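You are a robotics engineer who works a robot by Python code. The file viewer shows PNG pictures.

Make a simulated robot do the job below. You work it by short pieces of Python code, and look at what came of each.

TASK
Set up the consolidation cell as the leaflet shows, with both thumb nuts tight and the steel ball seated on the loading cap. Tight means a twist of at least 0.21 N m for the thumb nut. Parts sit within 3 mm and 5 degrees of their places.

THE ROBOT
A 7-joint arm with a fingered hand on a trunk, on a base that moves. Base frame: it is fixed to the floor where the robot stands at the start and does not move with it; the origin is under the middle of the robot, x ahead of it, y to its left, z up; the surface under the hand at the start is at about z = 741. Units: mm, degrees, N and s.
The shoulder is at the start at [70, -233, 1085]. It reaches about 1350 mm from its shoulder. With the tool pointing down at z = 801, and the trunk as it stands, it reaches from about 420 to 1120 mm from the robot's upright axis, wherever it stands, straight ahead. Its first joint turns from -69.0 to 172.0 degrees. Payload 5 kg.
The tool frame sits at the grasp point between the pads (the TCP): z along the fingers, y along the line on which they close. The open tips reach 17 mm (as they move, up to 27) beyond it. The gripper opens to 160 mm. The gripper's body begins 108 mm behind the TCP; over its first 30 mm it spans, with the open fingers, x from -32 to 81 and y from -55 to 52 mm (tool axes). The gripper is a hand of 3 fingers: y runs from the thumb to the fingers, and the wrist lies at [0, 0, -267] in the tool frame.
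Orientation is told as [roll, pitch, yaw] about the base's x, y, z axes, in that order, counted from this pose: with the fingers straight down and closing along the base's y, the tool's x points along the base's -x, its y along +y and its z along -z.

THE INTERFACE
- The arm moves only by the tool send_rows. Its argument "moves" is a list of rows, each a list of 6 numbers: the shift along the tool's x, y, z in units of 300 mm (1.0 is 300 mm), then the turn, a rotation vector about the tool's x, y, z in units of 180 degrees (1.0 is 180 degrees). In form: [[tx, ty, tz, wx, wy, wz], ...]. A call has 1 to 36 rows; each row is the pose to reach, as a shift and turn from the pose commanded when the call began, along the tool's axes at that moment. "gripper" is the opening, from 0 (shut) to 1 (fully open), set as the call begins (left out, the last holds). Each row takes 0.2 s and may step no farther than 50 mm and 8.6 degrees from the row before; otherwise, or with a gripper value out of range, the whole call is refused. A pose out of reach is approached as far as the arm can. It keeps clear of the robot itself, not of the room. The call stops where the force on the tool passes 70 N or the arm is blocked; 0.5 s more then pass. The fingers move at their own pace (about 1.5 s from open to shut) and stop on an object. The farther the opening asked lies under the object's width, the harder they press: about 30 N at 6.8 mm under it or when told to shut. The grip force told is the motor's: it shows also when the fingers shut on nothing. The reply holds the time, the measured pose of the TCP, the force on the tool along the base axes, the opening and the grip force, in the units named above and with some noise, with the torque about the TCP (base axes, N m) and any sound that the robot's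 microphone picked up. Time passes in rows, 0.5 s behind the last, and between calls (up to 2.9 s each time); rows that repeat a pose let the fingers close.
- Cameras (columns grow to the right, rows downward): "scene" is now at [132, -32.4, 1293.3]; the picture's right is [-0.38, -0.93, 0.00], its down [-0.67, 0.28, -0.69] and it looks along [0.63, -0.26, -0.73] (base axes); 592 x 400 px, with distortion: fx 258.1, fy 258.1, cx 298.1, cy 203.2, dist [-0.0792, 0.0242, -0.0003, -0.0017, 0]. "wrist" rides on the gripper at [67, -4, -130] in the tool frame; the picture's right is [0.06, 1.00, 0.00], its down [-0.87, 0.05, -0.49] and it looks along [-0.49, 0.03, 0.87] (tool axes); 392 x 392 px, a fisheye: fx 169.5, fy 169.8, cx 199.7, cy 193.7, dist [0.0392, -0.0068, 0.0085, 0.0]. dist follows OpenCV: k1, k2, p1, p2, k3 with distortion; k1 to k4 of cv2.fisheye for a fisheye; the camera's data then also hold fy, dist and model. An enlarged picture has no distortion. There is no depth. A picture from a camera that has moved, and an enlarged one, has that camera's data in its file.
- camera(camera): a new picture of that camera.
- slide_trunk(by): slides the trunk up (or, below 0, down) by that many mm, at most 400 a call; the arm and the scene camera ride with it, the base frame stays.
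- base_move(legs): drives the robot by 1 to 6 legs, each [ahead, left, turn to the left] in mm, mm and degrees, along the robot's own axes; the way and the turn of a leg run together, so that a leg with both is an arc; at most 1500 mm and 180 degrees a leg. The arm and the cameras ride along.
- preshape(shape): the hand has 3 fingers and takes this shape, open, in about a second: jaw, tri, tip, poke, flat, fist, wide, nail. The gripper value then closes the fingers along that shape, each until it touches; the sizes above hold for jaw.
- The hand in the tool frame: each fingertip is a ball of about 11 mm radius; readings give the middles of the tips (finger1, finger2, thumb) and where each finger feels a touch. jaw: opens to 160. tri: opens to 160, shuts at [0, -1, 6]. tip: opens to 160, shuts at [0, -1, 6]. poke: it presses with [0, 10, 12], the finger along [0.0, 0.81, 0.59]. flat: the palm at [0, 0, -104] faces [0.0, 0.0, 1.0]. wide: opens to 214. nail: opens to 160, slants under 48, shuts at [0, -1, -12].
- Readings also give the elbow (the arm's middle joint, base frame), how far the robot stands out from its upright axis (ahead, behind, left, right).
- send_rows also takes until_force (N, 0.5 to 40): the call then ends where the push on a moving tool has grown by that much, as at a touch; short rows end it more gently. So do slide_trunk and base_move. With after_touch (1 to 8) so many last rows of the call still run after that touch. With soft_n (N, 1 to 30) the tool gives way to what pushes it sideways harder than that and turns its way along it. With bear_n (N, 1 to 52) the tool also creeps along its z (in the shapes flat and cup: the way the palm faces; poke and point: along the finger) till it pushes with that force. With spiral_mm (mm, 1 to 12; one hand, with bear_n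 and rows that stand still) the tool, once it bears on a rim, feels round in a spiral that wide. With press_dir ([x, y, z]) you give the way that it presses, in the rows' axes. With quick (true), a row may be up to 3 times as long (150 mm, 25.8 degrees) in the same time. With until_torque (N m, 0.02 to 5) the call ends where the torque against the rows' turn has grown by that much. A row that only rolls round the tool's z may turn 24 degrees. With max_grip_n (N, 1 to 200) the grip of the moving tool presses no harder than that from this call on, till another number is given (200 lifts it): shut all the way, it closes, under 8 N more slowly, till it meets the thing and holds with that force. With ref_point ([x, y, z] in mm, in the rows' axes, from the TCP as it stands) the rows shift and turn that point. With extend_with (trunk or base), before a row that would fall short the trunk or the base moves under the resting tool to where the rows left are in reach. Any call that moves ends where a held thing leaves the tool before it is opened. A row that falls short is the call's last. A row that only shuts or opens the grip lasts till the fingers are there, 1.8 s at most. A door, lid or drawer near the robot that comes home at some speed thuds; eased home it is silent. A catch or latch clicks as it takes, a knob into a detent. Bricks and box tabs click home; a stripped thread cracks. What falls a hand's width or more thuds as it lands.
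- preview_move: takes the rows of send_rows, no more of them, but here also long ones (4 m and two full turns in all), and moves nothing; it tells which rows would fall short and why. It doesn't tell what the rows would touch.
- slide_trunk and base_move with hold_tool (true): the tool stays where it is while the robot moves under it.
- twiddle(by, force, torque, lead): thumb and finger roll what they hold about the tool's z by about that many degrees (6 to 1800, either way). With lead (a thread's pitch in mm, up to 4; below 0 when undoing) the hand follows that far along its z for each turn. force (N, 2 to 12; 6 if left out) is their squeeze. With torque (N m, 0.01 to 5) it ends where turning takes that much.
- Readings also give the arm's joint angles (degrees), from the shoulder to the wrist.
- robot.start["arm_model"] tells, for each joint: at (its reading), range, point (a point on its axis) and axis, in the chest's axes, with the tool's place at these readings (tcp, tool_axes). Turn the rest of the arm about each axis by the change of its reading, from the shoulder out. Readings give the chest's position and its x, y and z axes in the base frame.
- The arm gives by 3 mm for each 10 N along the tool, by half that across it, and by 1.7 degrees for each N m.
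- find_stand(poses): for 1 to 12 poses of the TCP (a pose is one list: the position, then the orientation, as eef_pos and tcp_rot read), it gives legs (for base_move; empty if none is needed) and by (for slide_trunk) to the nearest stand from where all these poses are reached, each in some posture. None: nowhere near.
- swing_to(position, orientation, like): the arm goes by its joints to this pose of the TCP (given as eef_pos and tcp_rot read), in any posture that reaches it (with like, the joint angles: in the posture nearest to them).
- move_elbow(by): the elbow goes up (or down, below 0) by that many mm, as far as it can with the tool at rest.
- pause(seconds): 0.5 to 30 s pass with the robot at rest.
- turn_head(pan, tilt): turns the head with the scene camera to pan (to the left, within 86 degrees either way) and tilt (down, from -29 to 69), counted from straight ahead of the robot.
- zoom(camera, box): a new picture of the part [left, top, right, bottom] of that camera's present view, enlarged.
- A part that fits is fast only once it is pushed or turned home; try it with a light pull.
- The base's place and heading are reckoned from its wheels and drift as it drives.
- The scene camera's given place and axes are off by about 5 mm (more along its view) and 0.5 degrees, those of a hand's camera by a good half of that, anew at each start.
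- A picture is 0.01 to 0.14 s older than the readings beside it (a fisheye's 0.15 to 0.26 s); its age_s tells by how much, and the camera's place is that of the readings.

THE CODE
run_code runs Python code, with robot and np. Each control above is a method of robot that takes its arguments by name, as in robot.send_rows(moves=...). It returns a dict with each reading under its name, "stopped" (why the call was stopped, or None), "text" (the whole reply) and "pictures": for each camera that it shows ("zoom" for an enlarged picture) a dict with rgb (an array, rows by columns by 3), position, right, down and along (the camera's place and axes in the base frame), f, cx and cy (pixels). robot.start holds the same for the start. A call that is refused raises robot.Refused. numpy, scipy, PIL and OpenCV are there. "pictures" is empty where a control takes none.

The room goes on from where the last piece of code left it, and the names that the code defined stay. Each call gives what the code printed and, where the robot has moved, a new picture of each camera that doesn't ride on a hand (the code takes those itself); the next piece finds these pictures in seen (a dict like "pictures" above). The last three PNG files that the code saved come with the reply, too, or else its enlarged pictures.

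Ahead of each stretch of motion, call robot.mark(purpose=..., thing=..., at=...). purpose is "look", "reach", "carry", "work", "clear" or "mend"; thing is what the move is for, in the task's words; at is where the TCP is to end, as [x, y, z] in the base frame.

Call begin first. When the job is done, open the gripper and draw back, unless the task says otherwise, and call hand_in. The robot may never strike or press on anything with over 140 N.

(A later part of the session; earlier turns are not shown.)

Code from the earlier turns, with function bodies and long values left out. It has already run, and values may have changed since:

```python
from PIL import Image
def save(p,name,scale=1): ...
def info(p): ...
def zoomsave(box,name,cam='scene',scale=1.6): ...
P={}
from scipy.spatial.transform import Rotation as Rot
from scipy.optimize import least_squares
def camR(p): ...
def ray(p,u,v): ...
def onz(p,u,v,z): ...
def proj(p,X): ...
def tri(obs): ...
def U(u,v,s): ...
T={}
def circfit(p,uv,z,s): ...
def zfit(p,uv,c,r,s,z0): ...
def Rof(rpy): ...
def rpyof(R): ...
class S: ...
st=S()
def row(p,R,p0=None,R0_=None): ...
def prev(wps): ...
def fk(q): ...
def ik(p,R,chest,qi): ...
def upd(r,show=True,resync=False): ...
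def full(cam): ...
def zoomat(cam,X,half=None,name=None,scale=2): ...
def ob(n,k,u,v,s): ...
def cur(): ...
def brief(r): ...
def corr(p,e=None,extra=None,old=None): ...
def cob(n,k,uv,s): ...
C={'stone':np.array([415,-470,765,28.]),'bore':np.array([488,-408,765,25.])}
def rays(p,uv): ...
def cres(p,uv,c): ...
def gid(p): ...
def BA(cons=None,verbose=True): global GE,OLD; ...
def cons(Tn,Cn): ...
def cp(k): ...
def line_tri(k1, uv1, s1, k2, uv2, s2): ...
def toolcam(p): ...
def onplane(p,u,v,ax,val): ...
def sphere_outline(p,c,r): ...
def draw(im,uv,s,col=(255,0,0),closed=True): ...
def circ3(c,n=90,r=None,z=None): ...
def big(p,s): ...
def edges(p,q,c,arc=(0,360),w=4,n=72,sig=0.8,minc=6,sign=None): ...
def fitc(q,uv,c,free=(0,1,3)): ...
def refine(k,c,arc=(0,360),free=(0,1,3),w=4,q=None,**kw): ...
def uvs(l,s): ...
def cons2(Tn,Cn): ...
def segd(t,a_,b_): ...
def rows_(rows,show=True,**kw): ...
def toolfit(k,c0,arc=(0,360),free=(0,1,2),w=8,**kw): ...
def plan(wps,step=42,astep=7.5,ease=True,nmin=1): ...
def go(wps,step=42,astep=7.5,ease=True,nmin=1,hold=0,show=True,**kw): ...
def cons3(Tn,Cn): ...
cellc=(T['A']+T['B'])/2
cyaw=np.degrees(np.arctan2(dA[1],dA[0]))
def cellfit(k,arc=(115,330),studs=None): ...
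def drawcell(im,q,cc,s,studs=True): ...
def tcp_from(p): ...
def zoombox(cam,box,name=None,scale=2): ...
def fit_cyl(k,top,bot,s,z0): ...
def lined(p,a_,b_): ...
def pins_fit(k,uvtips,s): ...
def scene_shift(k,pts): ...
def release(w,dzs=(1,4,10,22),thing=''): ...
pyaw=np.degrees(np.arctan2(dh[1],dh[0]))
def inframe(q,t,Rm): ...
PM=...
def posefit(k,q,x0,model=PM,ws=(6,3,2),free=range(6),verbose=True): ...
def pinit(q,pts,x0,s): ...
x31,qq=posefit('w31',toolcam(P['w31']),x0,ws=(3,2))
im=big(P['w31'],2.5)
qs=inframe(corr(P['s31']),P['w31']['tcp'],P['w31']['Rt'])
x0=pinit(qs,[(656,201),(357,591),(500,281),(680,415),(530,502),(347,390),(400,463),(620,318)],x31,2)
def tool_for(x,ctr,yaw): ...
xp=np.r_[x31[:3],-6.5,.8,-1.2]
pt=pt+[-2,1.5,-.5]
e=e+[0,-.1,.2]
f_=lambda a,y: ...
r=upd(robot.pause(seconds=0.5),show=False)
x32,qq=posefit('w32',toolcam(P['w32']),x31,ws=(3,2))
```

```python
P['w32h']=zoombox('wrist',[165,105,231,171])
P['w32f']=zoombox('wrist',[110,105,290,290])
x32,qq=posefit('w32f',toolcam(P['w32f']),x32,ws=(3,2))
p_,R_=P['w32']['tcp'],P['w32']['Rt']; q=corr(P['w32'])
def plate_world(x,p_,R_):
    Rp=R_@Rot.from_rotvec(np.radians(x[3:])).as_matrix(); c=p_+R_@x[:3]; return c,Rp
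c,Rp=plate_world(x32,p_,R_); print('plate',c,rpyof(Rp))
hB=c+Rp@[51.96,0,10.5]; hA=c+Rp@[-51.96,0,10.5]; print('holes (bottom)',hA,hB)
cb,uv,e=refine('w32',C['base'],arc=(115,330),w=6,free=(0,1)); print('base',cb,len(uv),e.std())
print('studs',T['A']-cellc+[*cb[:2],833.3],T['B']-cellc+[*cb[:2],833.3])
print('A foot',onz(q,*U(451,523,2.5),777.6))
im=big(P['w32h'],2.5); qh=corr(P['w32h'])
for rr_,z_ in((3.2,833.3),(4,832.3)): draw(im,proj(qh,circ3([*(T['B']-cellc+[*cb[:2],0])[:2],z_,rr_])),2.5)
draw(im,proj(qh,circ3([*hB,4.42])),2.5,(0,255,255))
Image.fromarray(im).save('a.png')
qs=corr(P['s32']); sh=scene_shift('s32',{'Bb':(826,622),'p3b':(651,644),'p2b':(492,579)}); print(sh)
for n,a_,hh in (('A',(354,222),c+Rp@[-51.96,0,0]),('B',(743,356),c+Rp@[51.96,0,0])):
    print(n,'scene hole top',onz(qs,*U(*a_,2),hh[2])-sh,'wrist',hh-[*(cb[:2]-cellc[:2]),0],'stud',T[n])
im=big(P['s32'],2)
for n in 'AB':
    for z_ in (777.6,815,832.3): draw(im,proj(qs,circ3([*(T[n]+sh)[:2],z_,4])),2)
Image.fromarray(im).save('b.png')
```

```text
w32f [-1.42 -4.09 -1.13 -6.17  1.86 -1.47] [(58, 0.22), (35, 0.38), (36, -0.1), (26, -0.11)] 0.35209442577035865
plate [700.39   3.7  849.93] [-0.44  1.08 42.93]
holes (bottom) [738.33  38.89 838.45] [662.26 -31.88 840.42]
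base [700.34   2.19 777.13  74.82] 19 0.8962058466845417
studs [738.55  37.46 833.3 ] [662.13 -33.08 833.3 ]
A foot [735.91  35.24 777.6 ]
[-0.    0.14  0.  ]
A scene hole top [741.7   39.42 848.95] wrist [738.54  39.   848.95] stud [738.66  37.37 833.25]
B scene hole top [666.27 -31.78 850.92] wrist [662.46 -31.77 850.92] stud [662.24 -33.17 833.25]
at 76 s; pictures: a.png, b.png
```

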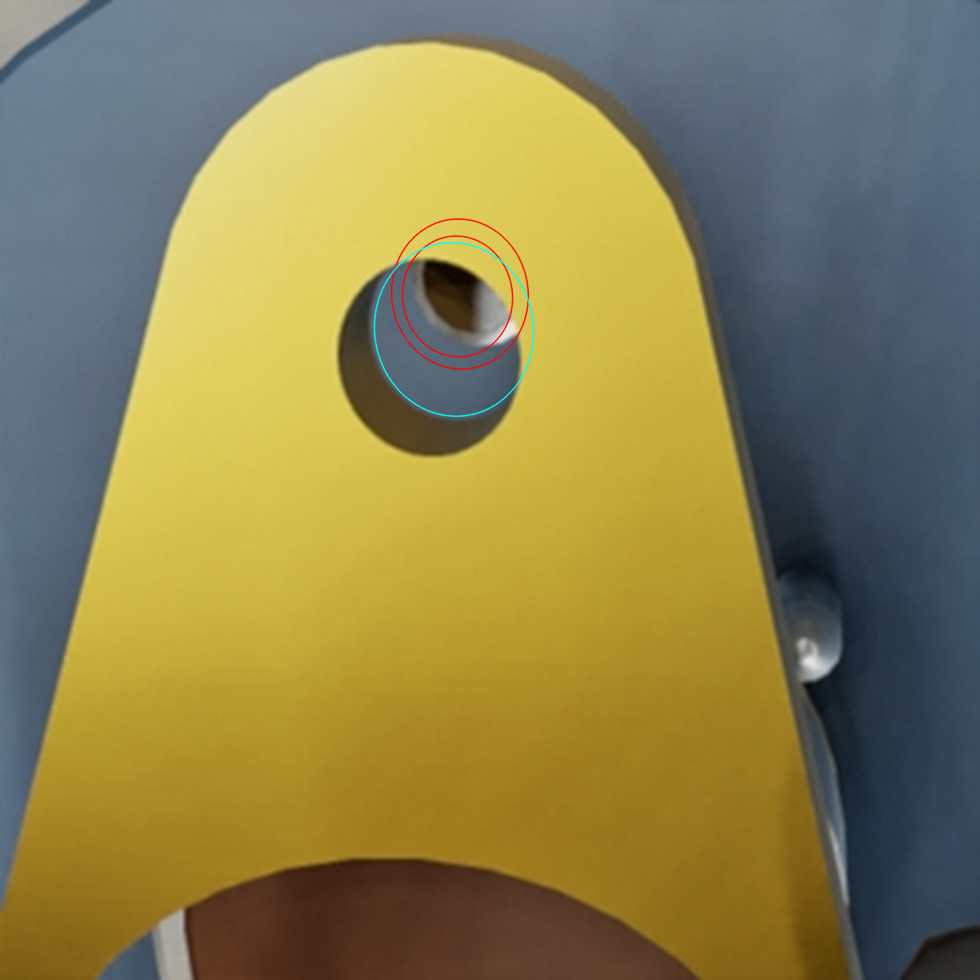

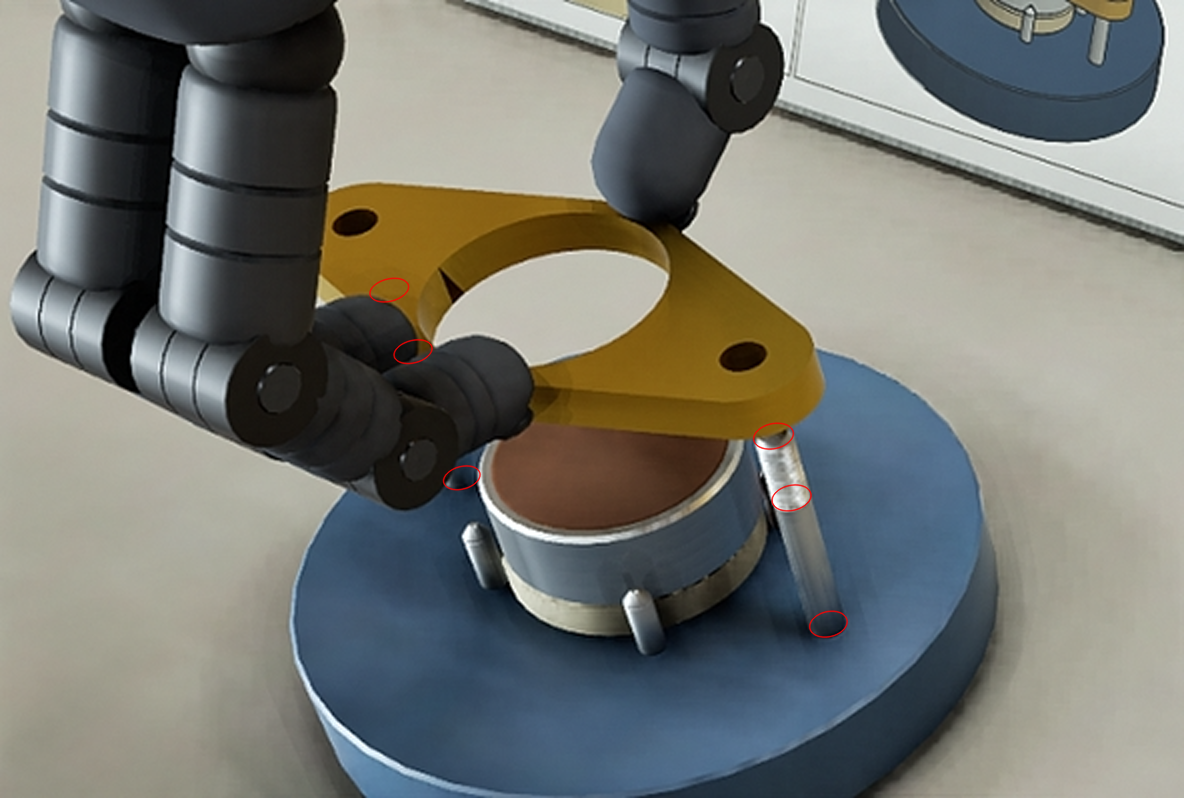

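```python
print(refine('w32',C['base'],arc=(115,330),w=6,free=(0,1,2))[0])
def adjust(dxy,dz,drpy,about):
    """new commanded pose: shift, and turn about a point given in the tool frame"""
    c=st.cmd; R1=Rof(c[3:]); e2=c[3:]+drpy; R2=Rof(e2)
    return c[:3]+R1@about-R2@about+[dxy[0],dxy[1],dz],e2
pt,e=adjust([-1.8,-1.35],-4.5,[.4,-1.0,-.2],x32[:3]+[0,1,10])
r=go([(pt,e)],step=2,ease=False,until_force=3)
r=upd(robot.pause(seconds=0.5),show=False)
P['w33']=zoombox('wrist',[110,105,290,290]); P['w33h']=zoombox('wrist',[165,105,231,171])
P['s33']=zoomat('scene',[700,5,822],half=44,name='b.png')
x33,qq=posefit('w33',toolcam(P['w33']),x32,ws=(3,2))
p_,R_=P['w33']['tcp'],P['w33']['Rt']
c,Rp=plate_world(x33,p_,R_); print('plate',c,rpyof(Rp))
hB=c+Rp@[51.96,0,10.5]; hA=c+Rp@[-51.96,0,10.5]; print('holes (bottom)',hA,hB)
im=big(P['w33h'],2.5); qh=corr(P['w33h'])
for rr_,z_ in((3.2,833.3),(4,832.3)): draw(im,proj(qh,circ3([*hB[:2],z_,rr_])),2.5)
draw(im,proj(qh,circ3([*hB,4.42])),2.5,(0,255,255))
Image.fromarray(im).save('a.png')
```

```text
[699.63   1.65 774.15  74.82]
3 rows; cmd [692.94   4.37 843.09  -6.09  -1.97  41.56] err [ 2.66 -2.47  0.11  0.19  0.07 -0.06]
{'stopped': None, 'time_s': 77.2, 'eef_pos': [695.6, 1.9, 843.2], 'tcp_rot': [-5.9, -1.9, 41.5], 'contact_force': [-0.1, -0.6, -3.2], 'moment': [-0.01, 0.0, 0.02], 'width': 45.4, 'grasp_force': 25.6, 'fingertips': [[15.1, 30.8, -12.4], [-15.1, 30.8, -10.6], [0.1, -37.9, -7.6]], 'touch': [[8.9, 24.2, -2.3], [-8.3, 26.3, -0.2], [-2.3, -32.5, 4.9]], "joints allow a turn about the tool's z of": [140.0, -170.0]}
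  q [116.6, -7.5, -106.4, 93.3, -70.7, 19.0, 36.2] chest [-19.1, 2.3, 1085.5]
w33 [-1.43 -4.1  -1.1  -6.29  1.92 -1.49] [(60, 0.16), (34, 0.56), (36, -0.06), (26, -0.11)] 0.42312746401319434
plate [699.78   1.15 846.02] [ 0.26  0.19 42.94]
holes (bottom) [737.76  36.56 835.35] [661.68 -34.23 835.69]
at 78 s; pictures: scene, b.png, a.png
```

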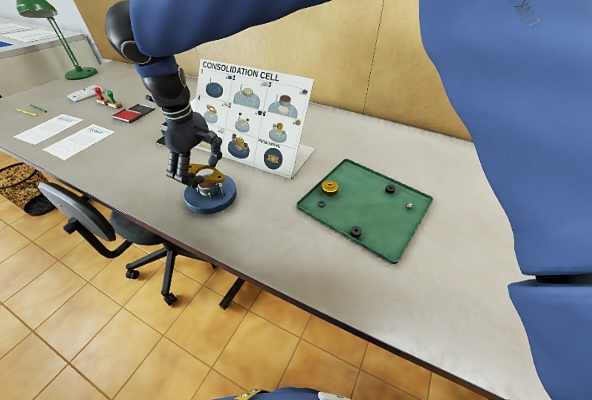

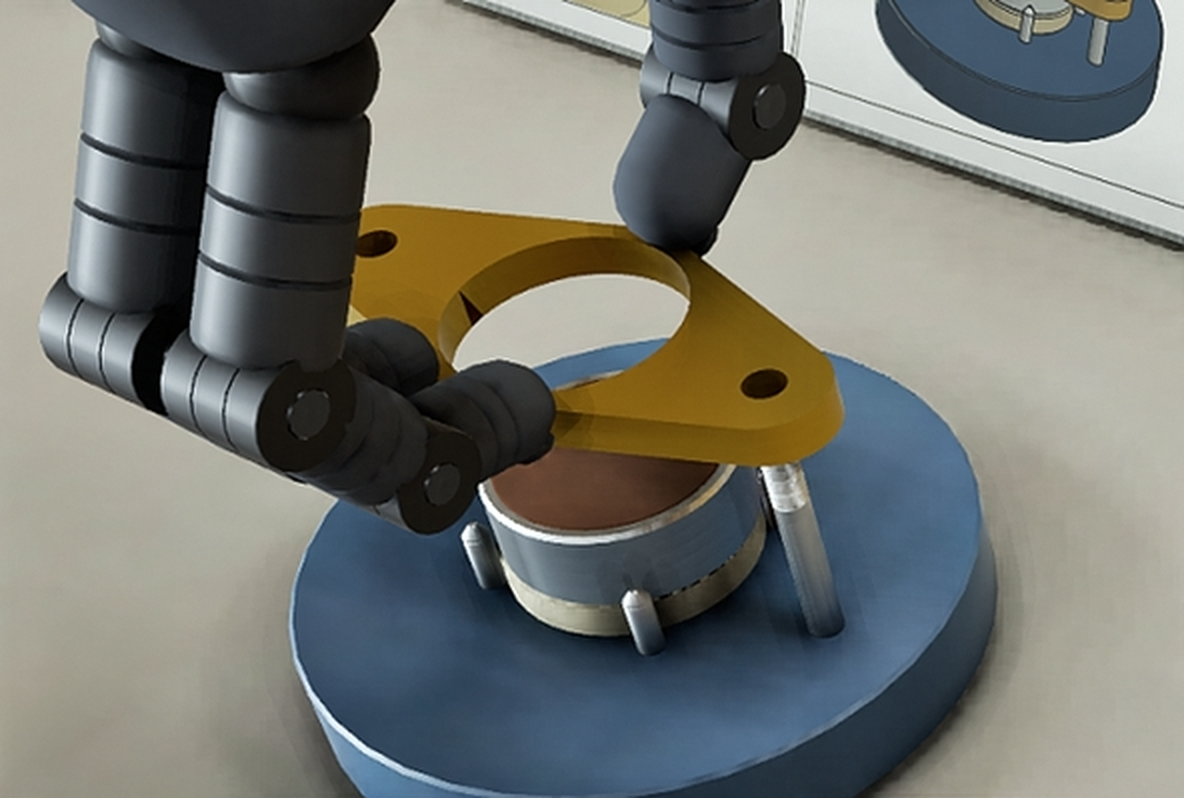

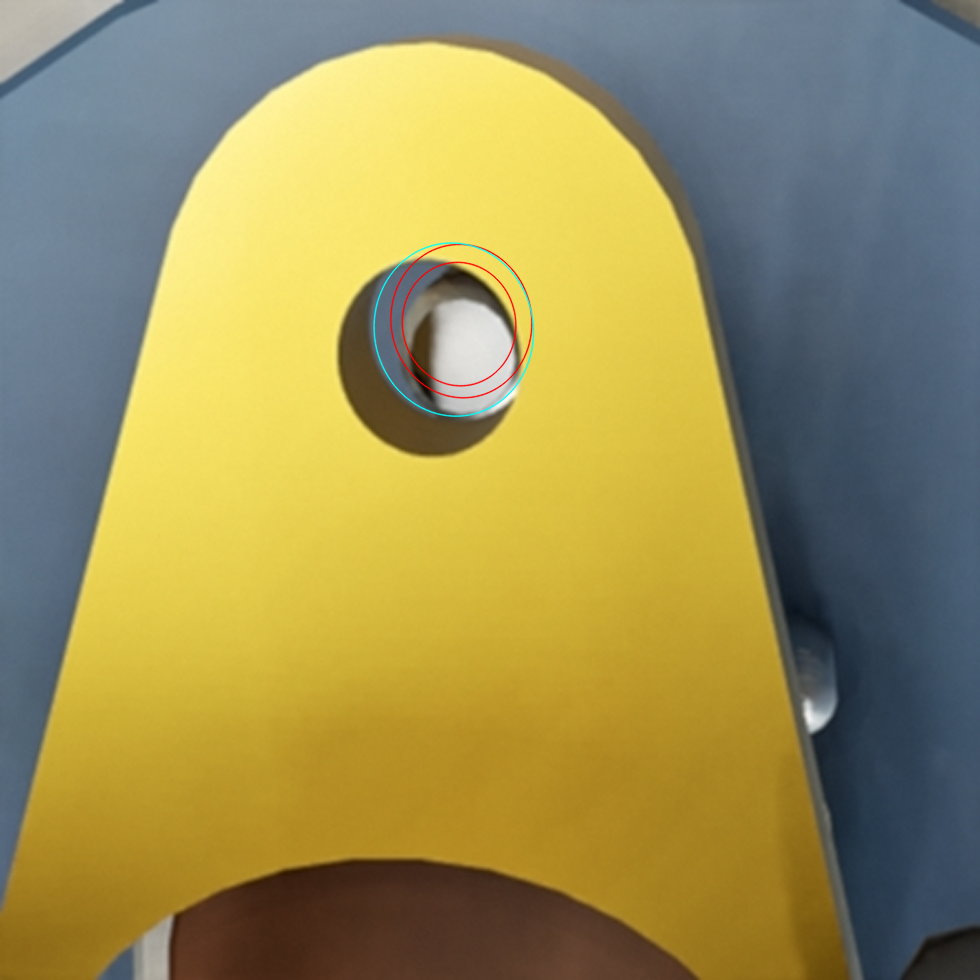

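```python
qs=corr(P['s33']); sh=scene_shift('s33',{'Bb':(826,622),'p3b':(651,644),'p2b':(492,579)})
for n,a_ in (('A',(375,244)),('B',(764,383))):
    print(n,[(z_,(onz(qs,*U(*a_,2),z_)-sh-T[n])[:2]) for z_ in (846,847.5,849)])
pt,e=adjust([.8,1.55],-.7,[-.1,0,-.1],x33[:3]+[0,1,10])
r=go([(pt,e),(pt+[0,0,-32],e)],step=1.8,ease=False,until_force=4)
P['w34']=zoombox('wrist',[110,105,290,290],'a.png',2.5)
P['s34']=zoomat('scene',[700,5,815],half=44,name='b.png')
```

```text
A [(846, array([-2.05, -1.02])), (847.5, array([-4.17, -1.3 ])), (849, array([-6.29, -1.58]))]
B [(846, array([ 0.25, -1.19])), (847.5, array([-1.62, -1.24])), (849, array([-3.5 , -1.29]))]
19 rows; cmd [693.73   5.94 838.8   -6.19  -1.97  41.46] err [ 2.47 -1.54 -0.    0.09  0.07 -0.26]
{'stopped': "stopped in row 5: the force on the tool changed by as much as was asked; the commanded pose now lies on the row's line, as far along as the tool got", 'time_s': 79.3, 'eef_pos': [696.2, 4.4, 838.8], 'tcp_rot': [-6.1, -1.9, 41.2], 'contact_force': [0.7, 0.6, -3.0], 'moment': [-0.03, 0.02, 0.0], 'width': 45.7, 'grasp_force': 25.9, 'fingertips': [[15.1, 30.8, -12.4], [-15.1, 30.8, -10.6], [0.1, -37.9, -7.6]], 'touch': [[9.5, 24.0, -1.8], [-8.9, 25.7, -0.4], [-1.9, -32.9, 5.4]], "joints allow a turn about the tool's z of": [140.0, -170.0], 'stopped in row 5': "the force on the tool changed by as much as was asked; the commanded pose now lies on the row's line, as far along as the tool got"}
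  q [116.7, -7.8, -107.1, 93.3, -70.0, 18.9, 36.8] chest [-18.9, 2.7, 1085.1]
at 79 s; pictures: scene, a.png, b.png
```

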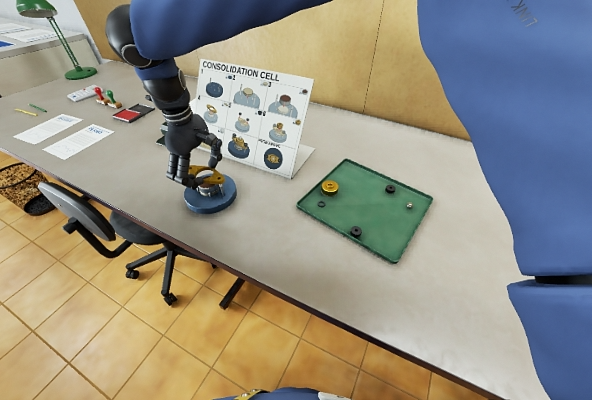

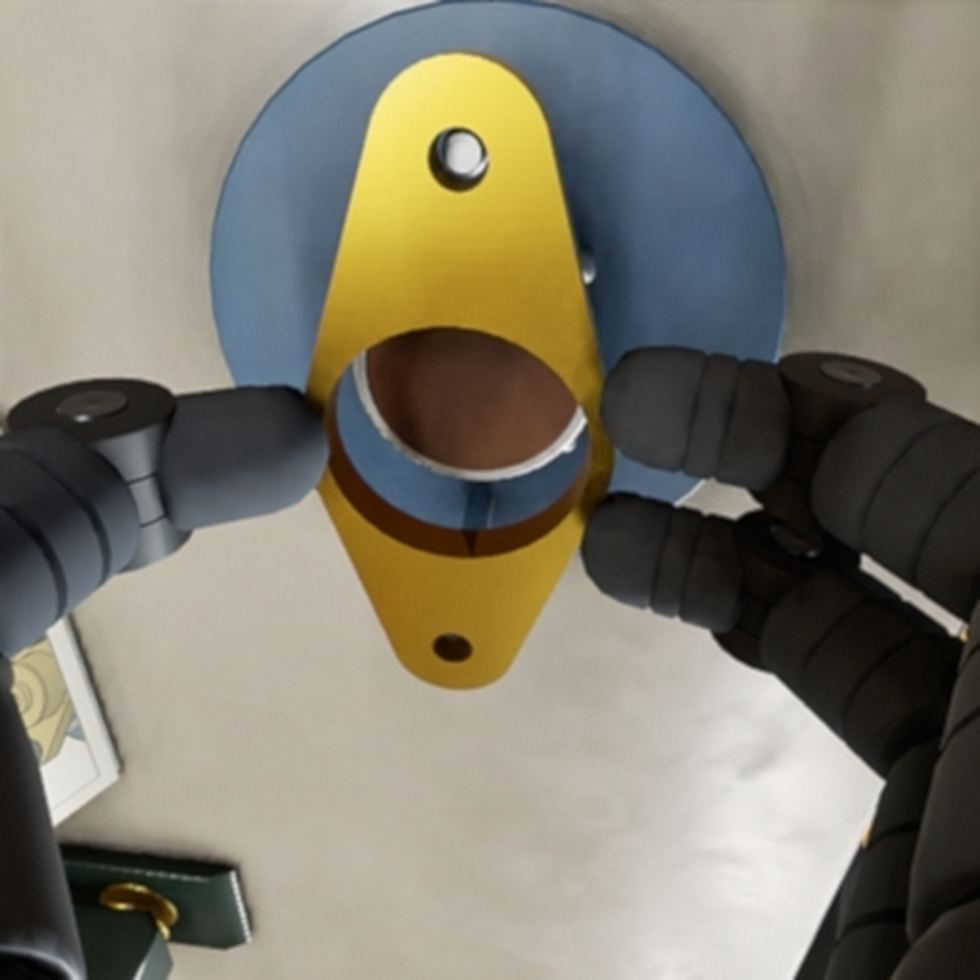

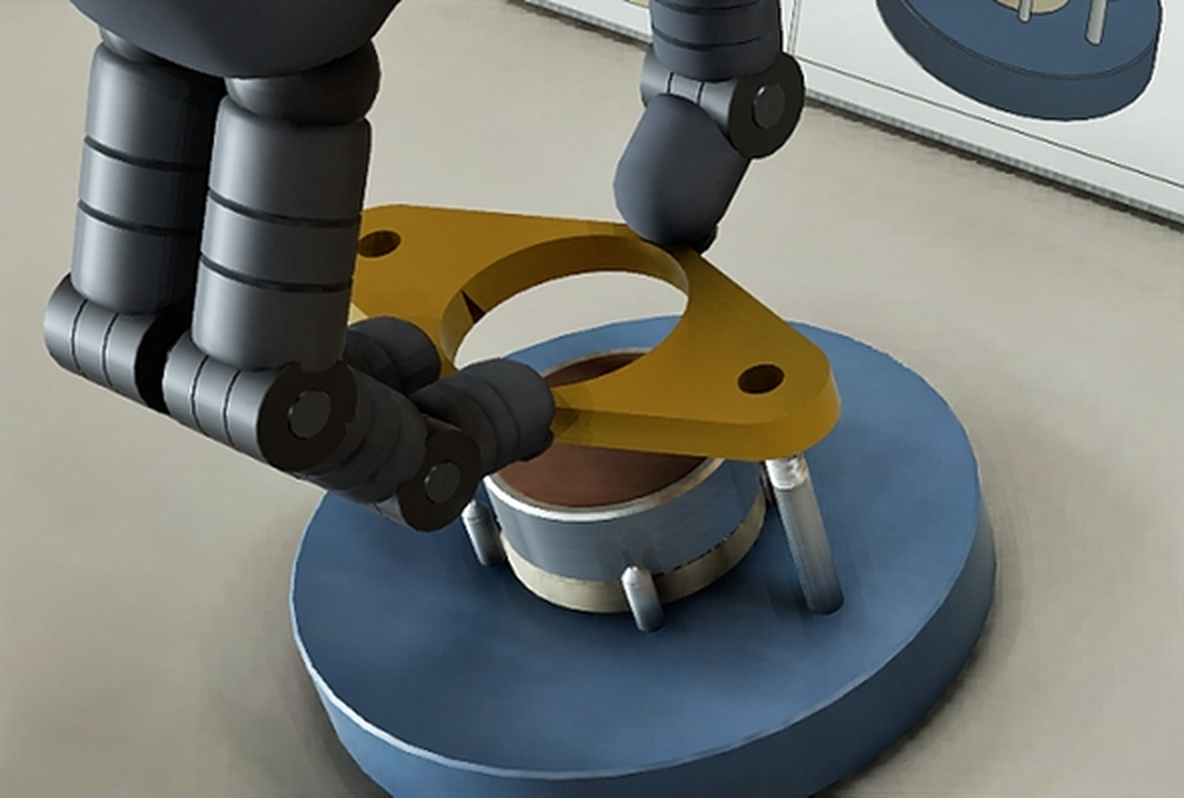

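```python
P['w34h']=zoombox('wrist',[165,105,231,171])
x34,qq=posefit('w34',toolcam(P['w34']),x33,ws=(3,2))
p_,R_=P['w34']['tcp'],P['w34']['Rt']
c,Rp=plate_world(x34,p_,R_); print('plate',c,rpyof(Rp))
hB=c+Rp@[51.96,0,10.5]; hA=c+Rp@[-51.96,0,10.5]; print('holes (bottom)',hA,hB)
im=big(P['w34h'],2.5); qh=corr(P['w34h'])
for rr_,z_ in((3.2,833.3),(4,832.3)): draw(im,proj(qh,circ3([*hB[:2],z_,rr_])),2.5)
draw(im,proj(qh,circ3([*hB,4.42])),2.5,(0,255,255))
Image.fromarray(im).save('a.png')
qs=corr(P['s34']); sh=scene_shift('s34',{'Bb':(824,599),'p3b':(650,620),'p2b':(492,556)}); print(sh)
for n,a_ in (('A',(379,243)),('B',(761,379))):
    print(n,[(z_,(onz(qs,*U(*a_,2),z_)-sh-T[n])[:2]) for z_ in (841,842,843)])
# stud A seen through the bore: its sideways offset from the plate's axis
qp=inframe(corr(P['w34']),c,Rp)
for a_ in [(481,484),(477,526)]: print(onplane(qp,*U(*a_,2.5),0,-51.96))
```

```text
w34 [-1.57 -4.08 -0.99 -6.16  3.01 -1.59] [(63, 0.13), (36, 0.52), (36, -0.05), (26, -0.11)] 0.4548509567148146
plate [700.21   2.01 840.56] [ 0.03  1.28 42.75]
holes (bottom) [738.18  37.12 828.9 ] [661.89 -33.41 831.22]
[0.58 0.06 0.  ]
A [(841, array([-2.9 , -0.36])), (842, array([-4.3 , -0.55])), (843, array([-5.7 , -0.74]))]
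B [(841, array([0.65, 0.19])), (842, array([-0.59,  0.15])), (843, array([-1.83,  0.12]))]
[-51.96  -1.16  67.35]
[-51.96   0.14  46.27]
at 79 s; pictures: a.png
```

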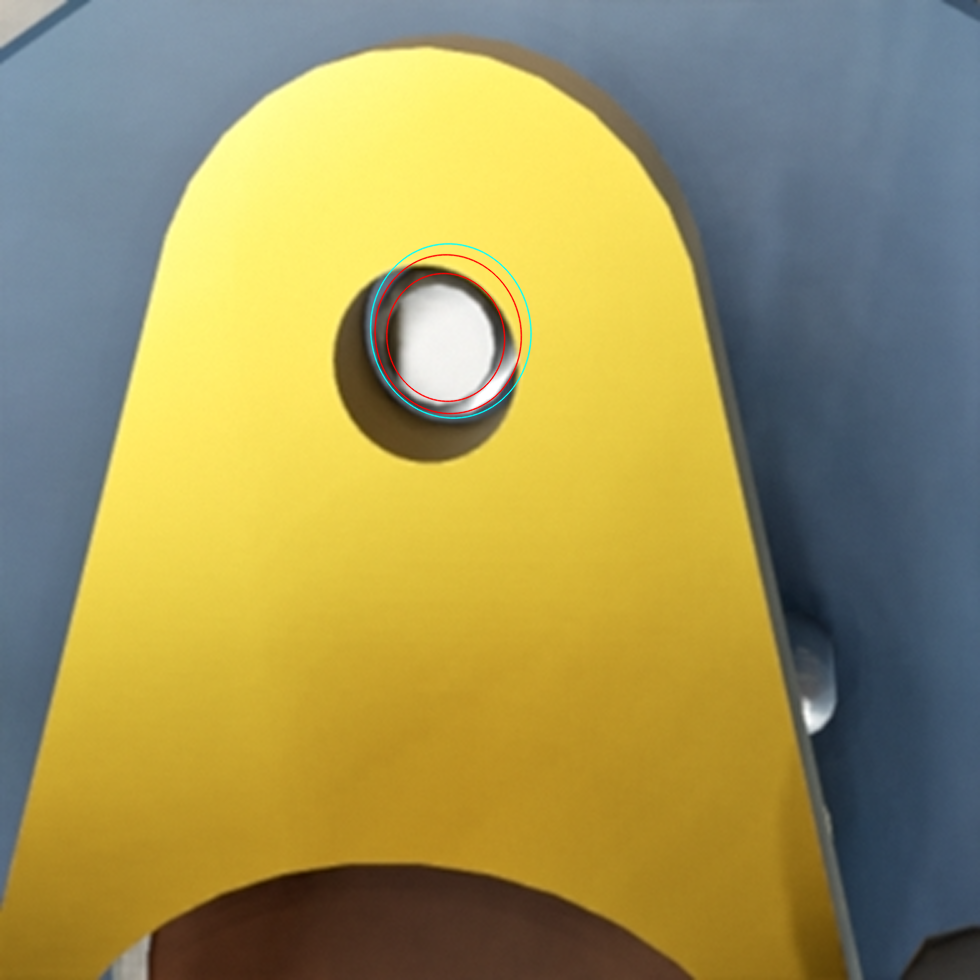

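```python
e=st.cmd[3:]+[0,-.5,0]; pt=st.cmd[:3].copy()
r=go([(pt+[0,0,-4],e),(pt+[0,0,-29],e)],step=2.2,ease=False,until_force=7)
P['w35']=zoombox('wrist',[110,105,290,290],'a.png',2.5)
P['s35']=zoomat('scene',[700,5,805],half=44,name='b.png')
```

```text
14 rows; cmd [693.73   5.94 822.3   -6.19  -2.47  41.46] err [ 2.57 -1.74  0.    0.09 -0.13 -0.36]
{'stopped': "stopped in row 11: the force on the tool changed by as much as was asked; the commanded pose now lies on the row's line, as far along as the tool got", 'time_s': 82.0, 'eef_pos': [696.3, 4.2, 822.3], 'tcp_rot': [-6.1, -2.6, 41.1], 'contact_force': [2.3, -0.6, -2.5], 'moment': [0.02, -0.06, -0.04], 'width': 45.5, 'grasp_force': 26.2, 'fingertips': [[15.1, 30.8, -12.4], [-14.9, 31.4, -10.7], [0.3, -37.4, -8.4]], 'touch': [[9.2, 24.8, -2.5], [-8.5, 26.2, -2.0], [-1.7, -33.2, 4.9]], "joints allow a turn about the tool's z of": [140.0, -170.0], 'stopped in row 11': "the force on the tool changed by as much as was asked; the commanded pose now lies on the row's line, as far along as the tool got"}
  q [115.5, -7.6, -107.4, 94.1, -69.2, 16.9, 37.5] chest [-18.9, 2.5, 1085.0]
at 82 s; pictures: scene, a.png, b.png
```

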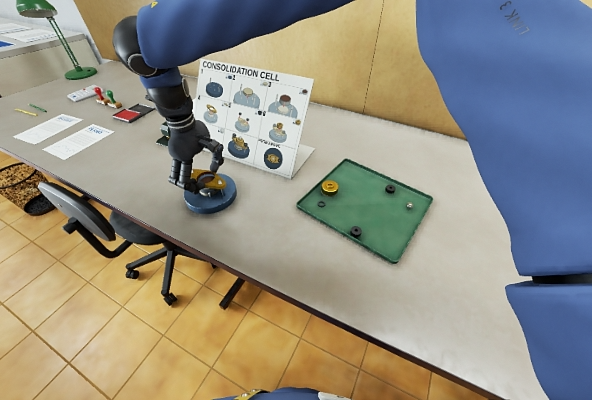

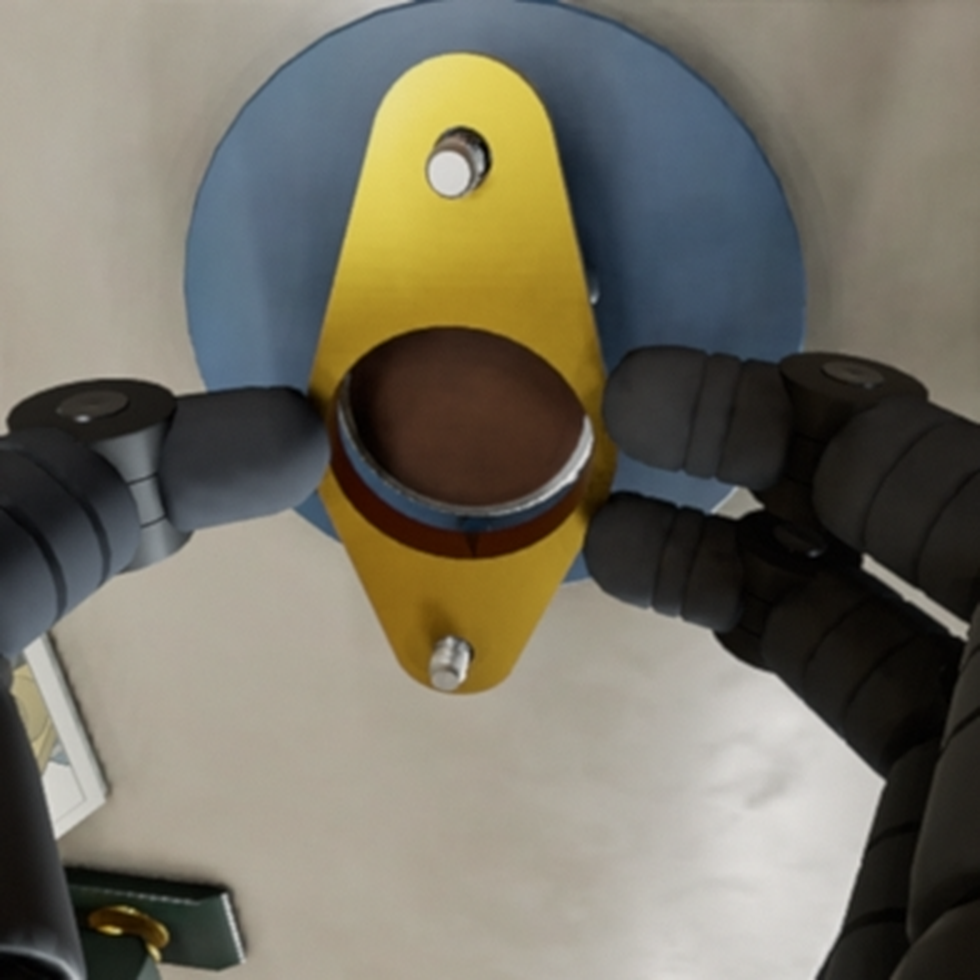

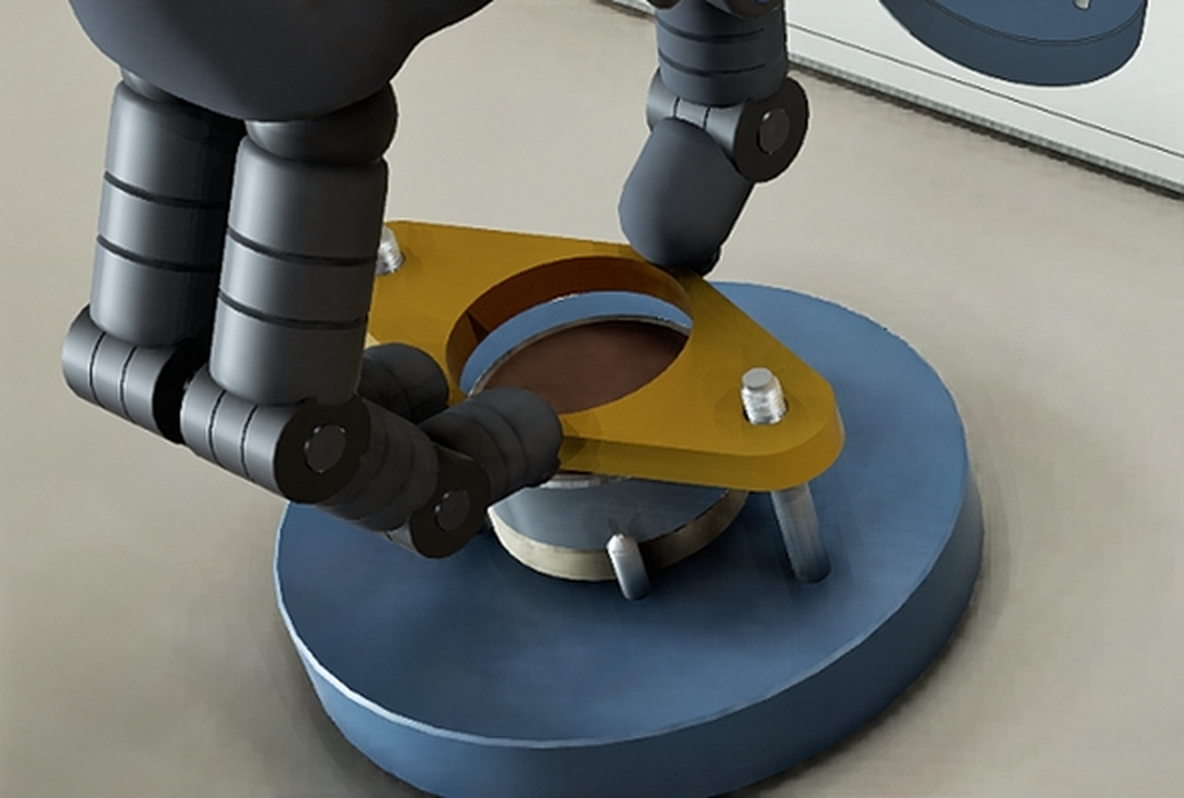

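```python
x35,qq=posefit('w35',toolcam(P['w35']),x34,model=[PM[0],PM[3],PM[4]],ws=(3,2))
p_,R_=P['w35']['tcp'],P['w35']['Rt']
c,Rp=plate_world(x35,p_,R_); print('plate',c,rpyof(Rp))
print(scene_shift('s35',{'Bb':(811,569),'p3b':(637,590),'B':(757,378)}))
q=inframe(corr(P['w35']),c,Rp); print(onplane(q,*U(451,174,2.5),2,-(833.3-c[2])),onplane(q,*U(446,678,2.5),2,-(833.3-c[2])))
```

```text
w35 [-1.59 -3.59 -0.95 -5.68  1.48 -1.6 ] [(60, 0.04), (26, -0.03)] 0.24035926349047704
plate [700.04   1.9  824.13] [-0.67 -0.96 42.73]
[-0.18 -0.1   0.  ]
[51.37 -0.34 -9.17] [-50.34  -0.43  -9.17]
at 82 s; pictures: none, as the robot has not moved
```

```python
e=st.cmd[3:]+[.4,.6,0]; pt=st.cmd[:3]+[.6,-.2,0]
r=go([(pt+[0,0,-.5],e),(pt+[0,0,-13],e)],step=1.6,ease=False,until_force=9)
P['w36']=zoombox('wrist',[110,105,290,290],'a.png',2.5)
P['s36']=zoomat('scene',[700,5,805],half=44,name='b.png')
x36,qq=posefit('w36',toolcam(P['w36']),x35,model=[PM[0],PM[3],PM[4]],ws=(3,2))
c,Rp=plate_world(x36,P['w36']['tcp'],P['w36']['Rt']); print('plate',c,rpyof(Rp))
```

```text
9 rows; cmd [694.33   5.74 821.14  -5.79  -1.87  41.46] err [ 2.17 -1.74  1.16 -0.21 -0.03 -0.26]
{'stopped': "stopped in row 4: the force on the tool changed by as much as was asked; the commanded pose now lies on the row's line, as far along as the tool got", 'time_s': 83.3, 'eef_pos': [696.5, 4.0, 822.3], 'tcp_rot': [-6.0, -1.9, 41.2], 'contact_force': [1.6, 0.2, -1.8], 'moment': [0.04, 0.0, 0.02], 'width': 45.8, 'grasp_force': 26.3, 'fingertips': [[14.7, 31.0, -11.8], [-14.9, 31.4, -10.7], [0.3, -37.4, -8.4]], 'touch': [[9.7, 25.5, -2.3], [-8.7, 26.4, -0.9], [-3.1, -32.6, 4.5]], "joints allow a turn about the tool's z of": [140.0, -170.0], 'stopped in row 4': "the force on the tool changed by as much as was asked; the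 commanded pose now lies on the row's line, as far along as the tool got"}
  q [115.4, -7.8, -107.5, 93.4, -69.7, 17.7, 37.0] chest [-19.0, 2.6, 1085.0]
w36 [-1.55 -3.29 -1.13 -5.1   0.89 -1.58] [(64, 0.03), (26, -0.02)] 0.2208010803291854
plate [699.17   1.57 825.61] [-0.95 -0.86 42.82]
at 83 s; pictures: scene, a.png, b.png
```

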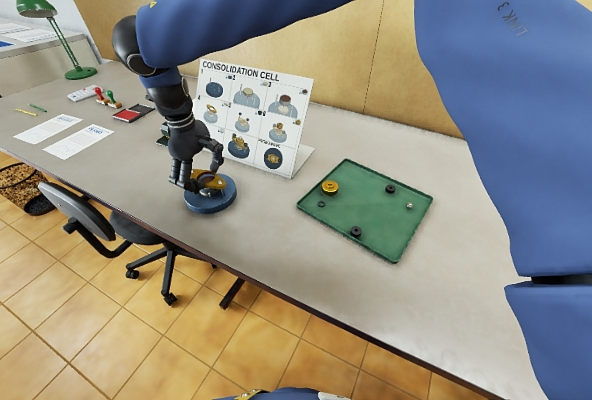

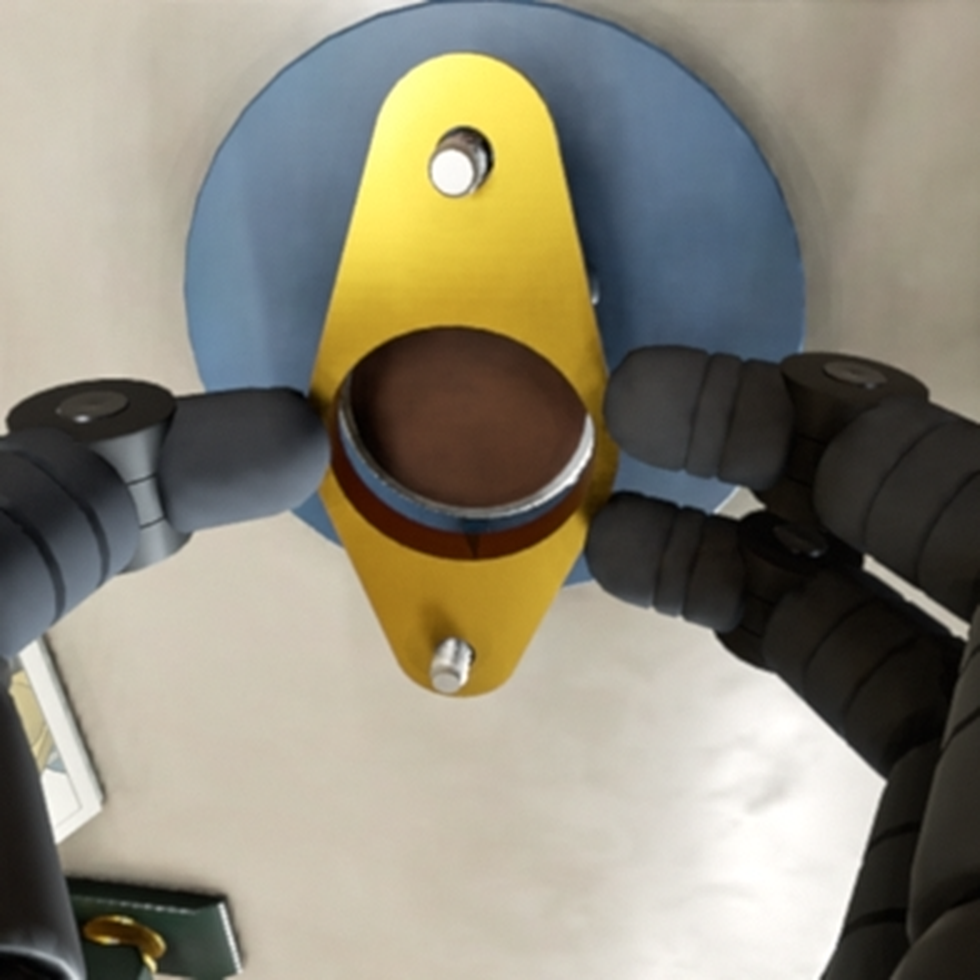

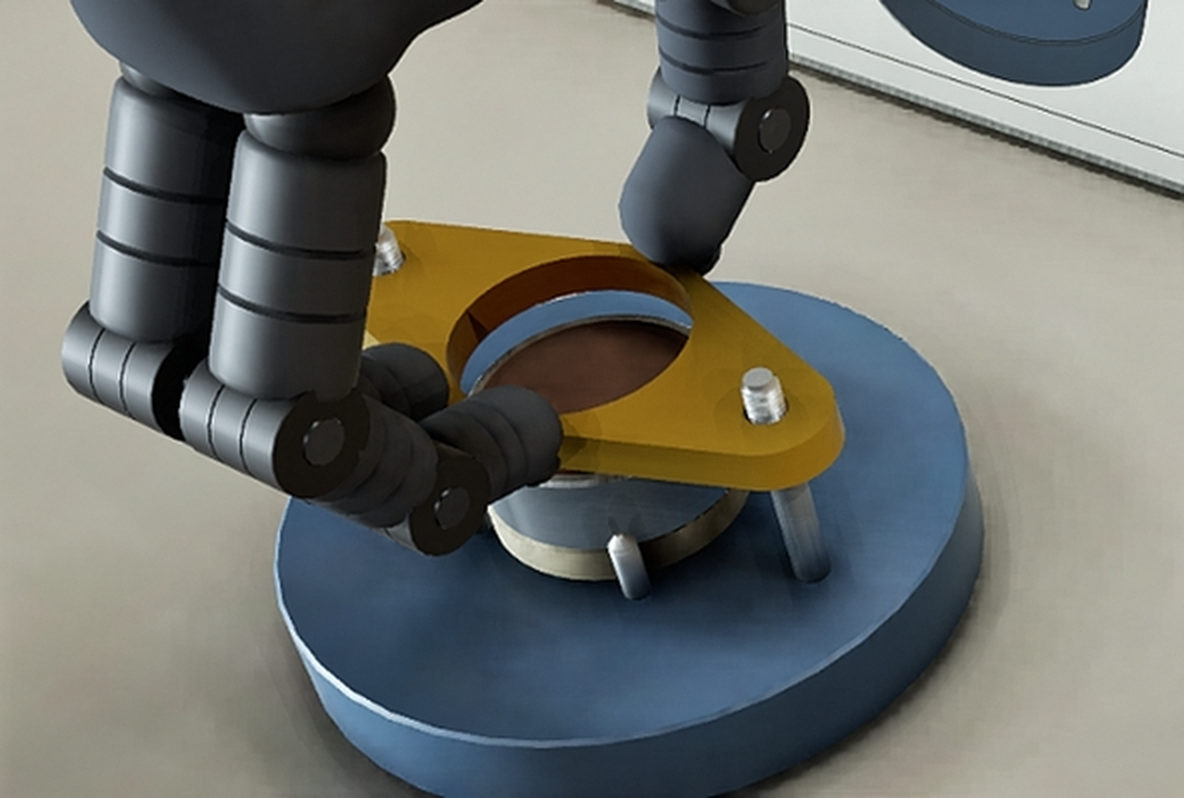

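```python
P['w36h']=zoombox('wrist',[165,105,231,171]); P['w36a']=zoombox('wrist',[160,205,226,271])
ims=[]
for k,sx in(('w36h',1),('w36a',-1)):
    q=inframe(toolcam(P[k]),x36[:3],Rot.from_rotvec(np.radians(x36[3:])).as_matrix())
    im=big(P[k],4); cu=proj(q,[sx*51.96,0,-3])[0]*4
    im0=im.copy()
    draw(im,proj(q,circ3([sx*51.96,0,0,4.5])),4,(0,255,255)); draw(im,proj(q,circ3([sx*51.96,0,-8.7,3.0])),4)
    a0,b0=int(cu[0])-250,int(cu[1])-250
    ims.append(np.vstack([im0[b0:b0+500,a0:a0+500],im[b0:b0+500,a0:a0+500]]))
Image.fromarray(np.hstack(ims)).save('a.png')
P['s36b']=zoomat('scene',[662,-33,820],half=20,name='b.png')
```

```text
at 83 s; pictures: a.png, b.png
```

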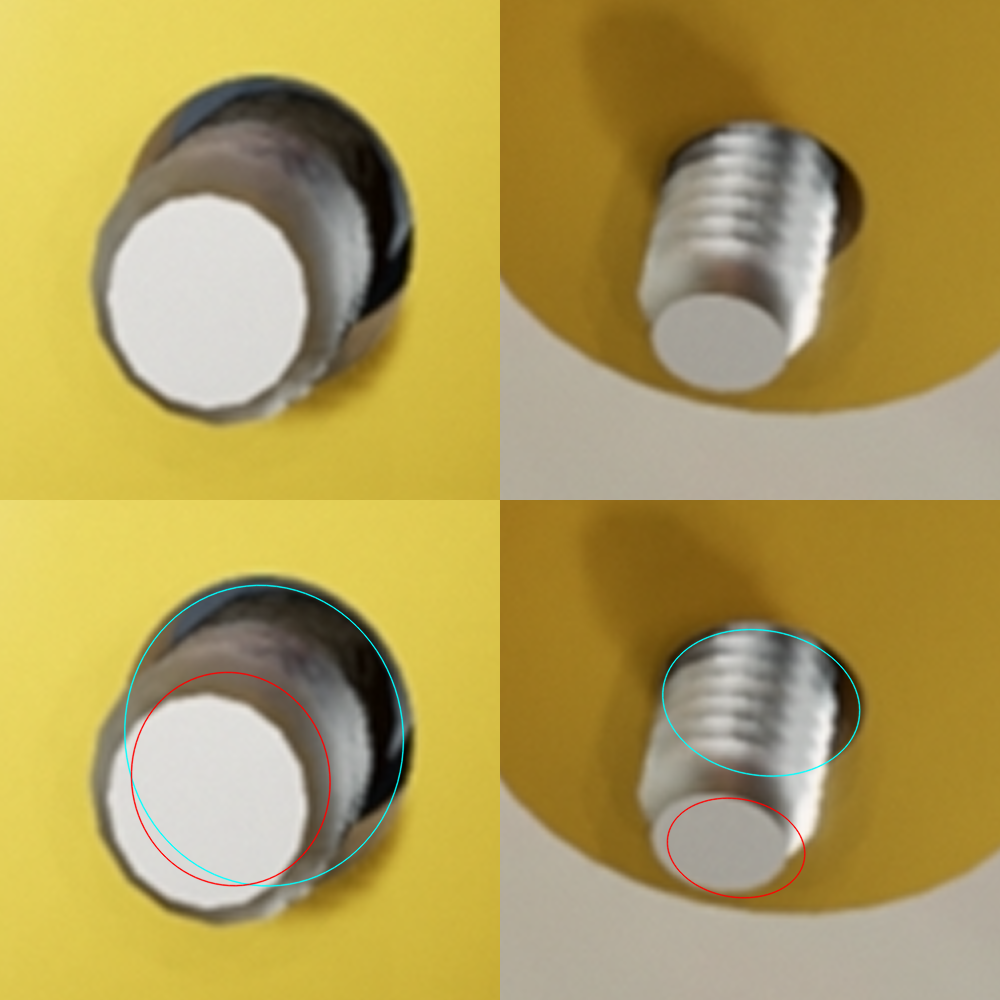

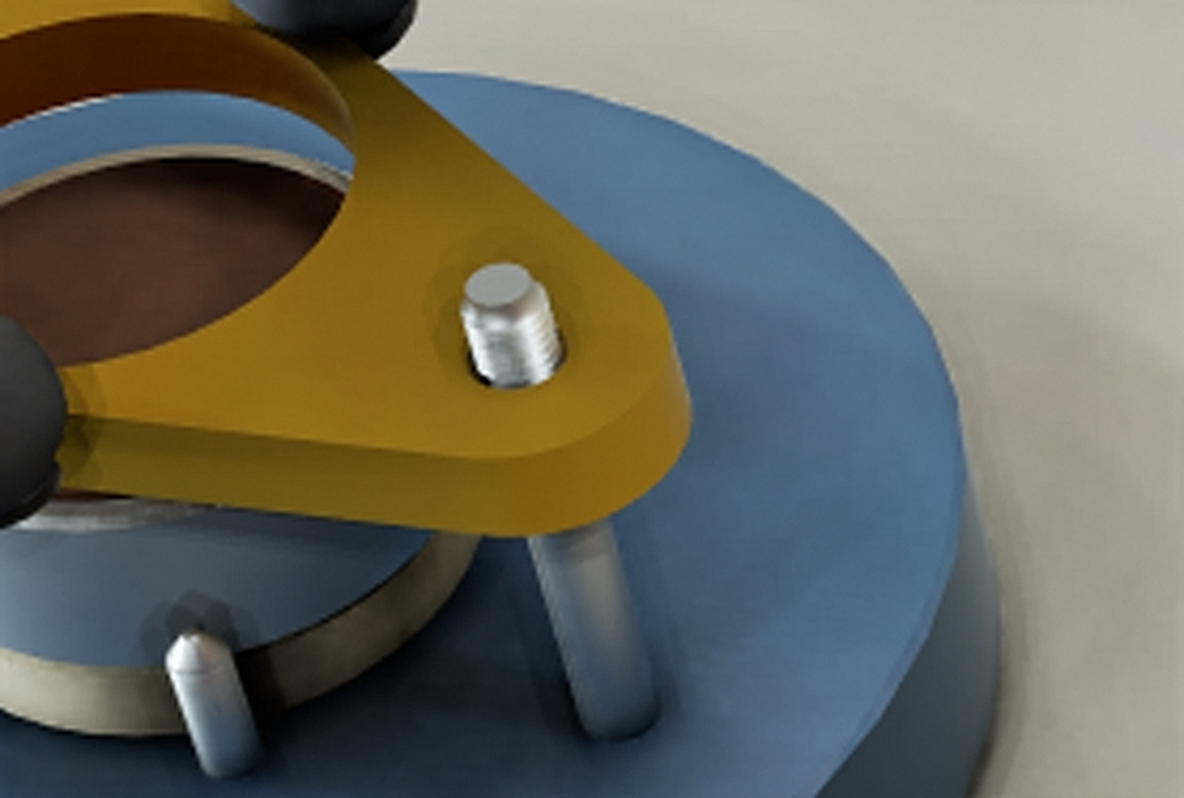

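```python
e=st.cmd[3:]+[.5,.3,0]; p0=st.cmd[:3].copy(); Rm=Rof(st.cmd[3:])
path=[(.4,-.1),(.8,-.3),(1.1,-.5),(1.4,-.7),(1.7,-1.0),(1.8,-1.6),(1.6,-2.6),(1.4,-4),(1.4,-5.6),(1.4,-7.2),(1.4,-8.8),(1.4,-10.4),(1.4,-12)]
out=[np.r_[p0+[dx,-.08*dx,dz],st.cmd[3:]+(e-st.cmd[3:])*min(1,(i+1)/4)] for i,(dx,dz) in enumerate(path)]
r=rows_([row(o[:3],Rof(o[3:]),p0,Rm) for o in out],until_force=9)
st.cmd=out[-1].copy(); st.cmd[2]=r['eef_pos'][2]
P['w37']=zoombox('wrist',[110,105,290,290],'a.png',2.5)
P['s37']=zoomat('scene',[700,5,805],half=44,name='b.png')
```

```text
{'stopped': None, 'time_s': 86.2, 'eef_pos': [697.4, 3.6, 814.3], 'tcp_rot': [-5.4, -1.9, 41.1], 'contact_force': [0.1, -0.1, 4.9], 'moment': [0.08, 0.02, 0.02], 'width': 45.9, 'grasp_force': 26.1, 'fingertips': [[15.2, 31.7, -13.7], [-14.9, 31.4, -10.7], [0.3, -37.4, -8.4]], 'touch': [[9.0, 24.9, -1.8], [-9.0, 26.0, -1.0], [-3.8, -32.2, 3.7]], "joints allow a turn about the tool's z of": [140.0, -170.0]}
  q [114.6, -7.8, -107.8, 92.9, -69.4, 17.6, 36.5] chest [-18.6, 1.3, 1084.2]
at 86 s; pictures: scene, a.png, b.png
```

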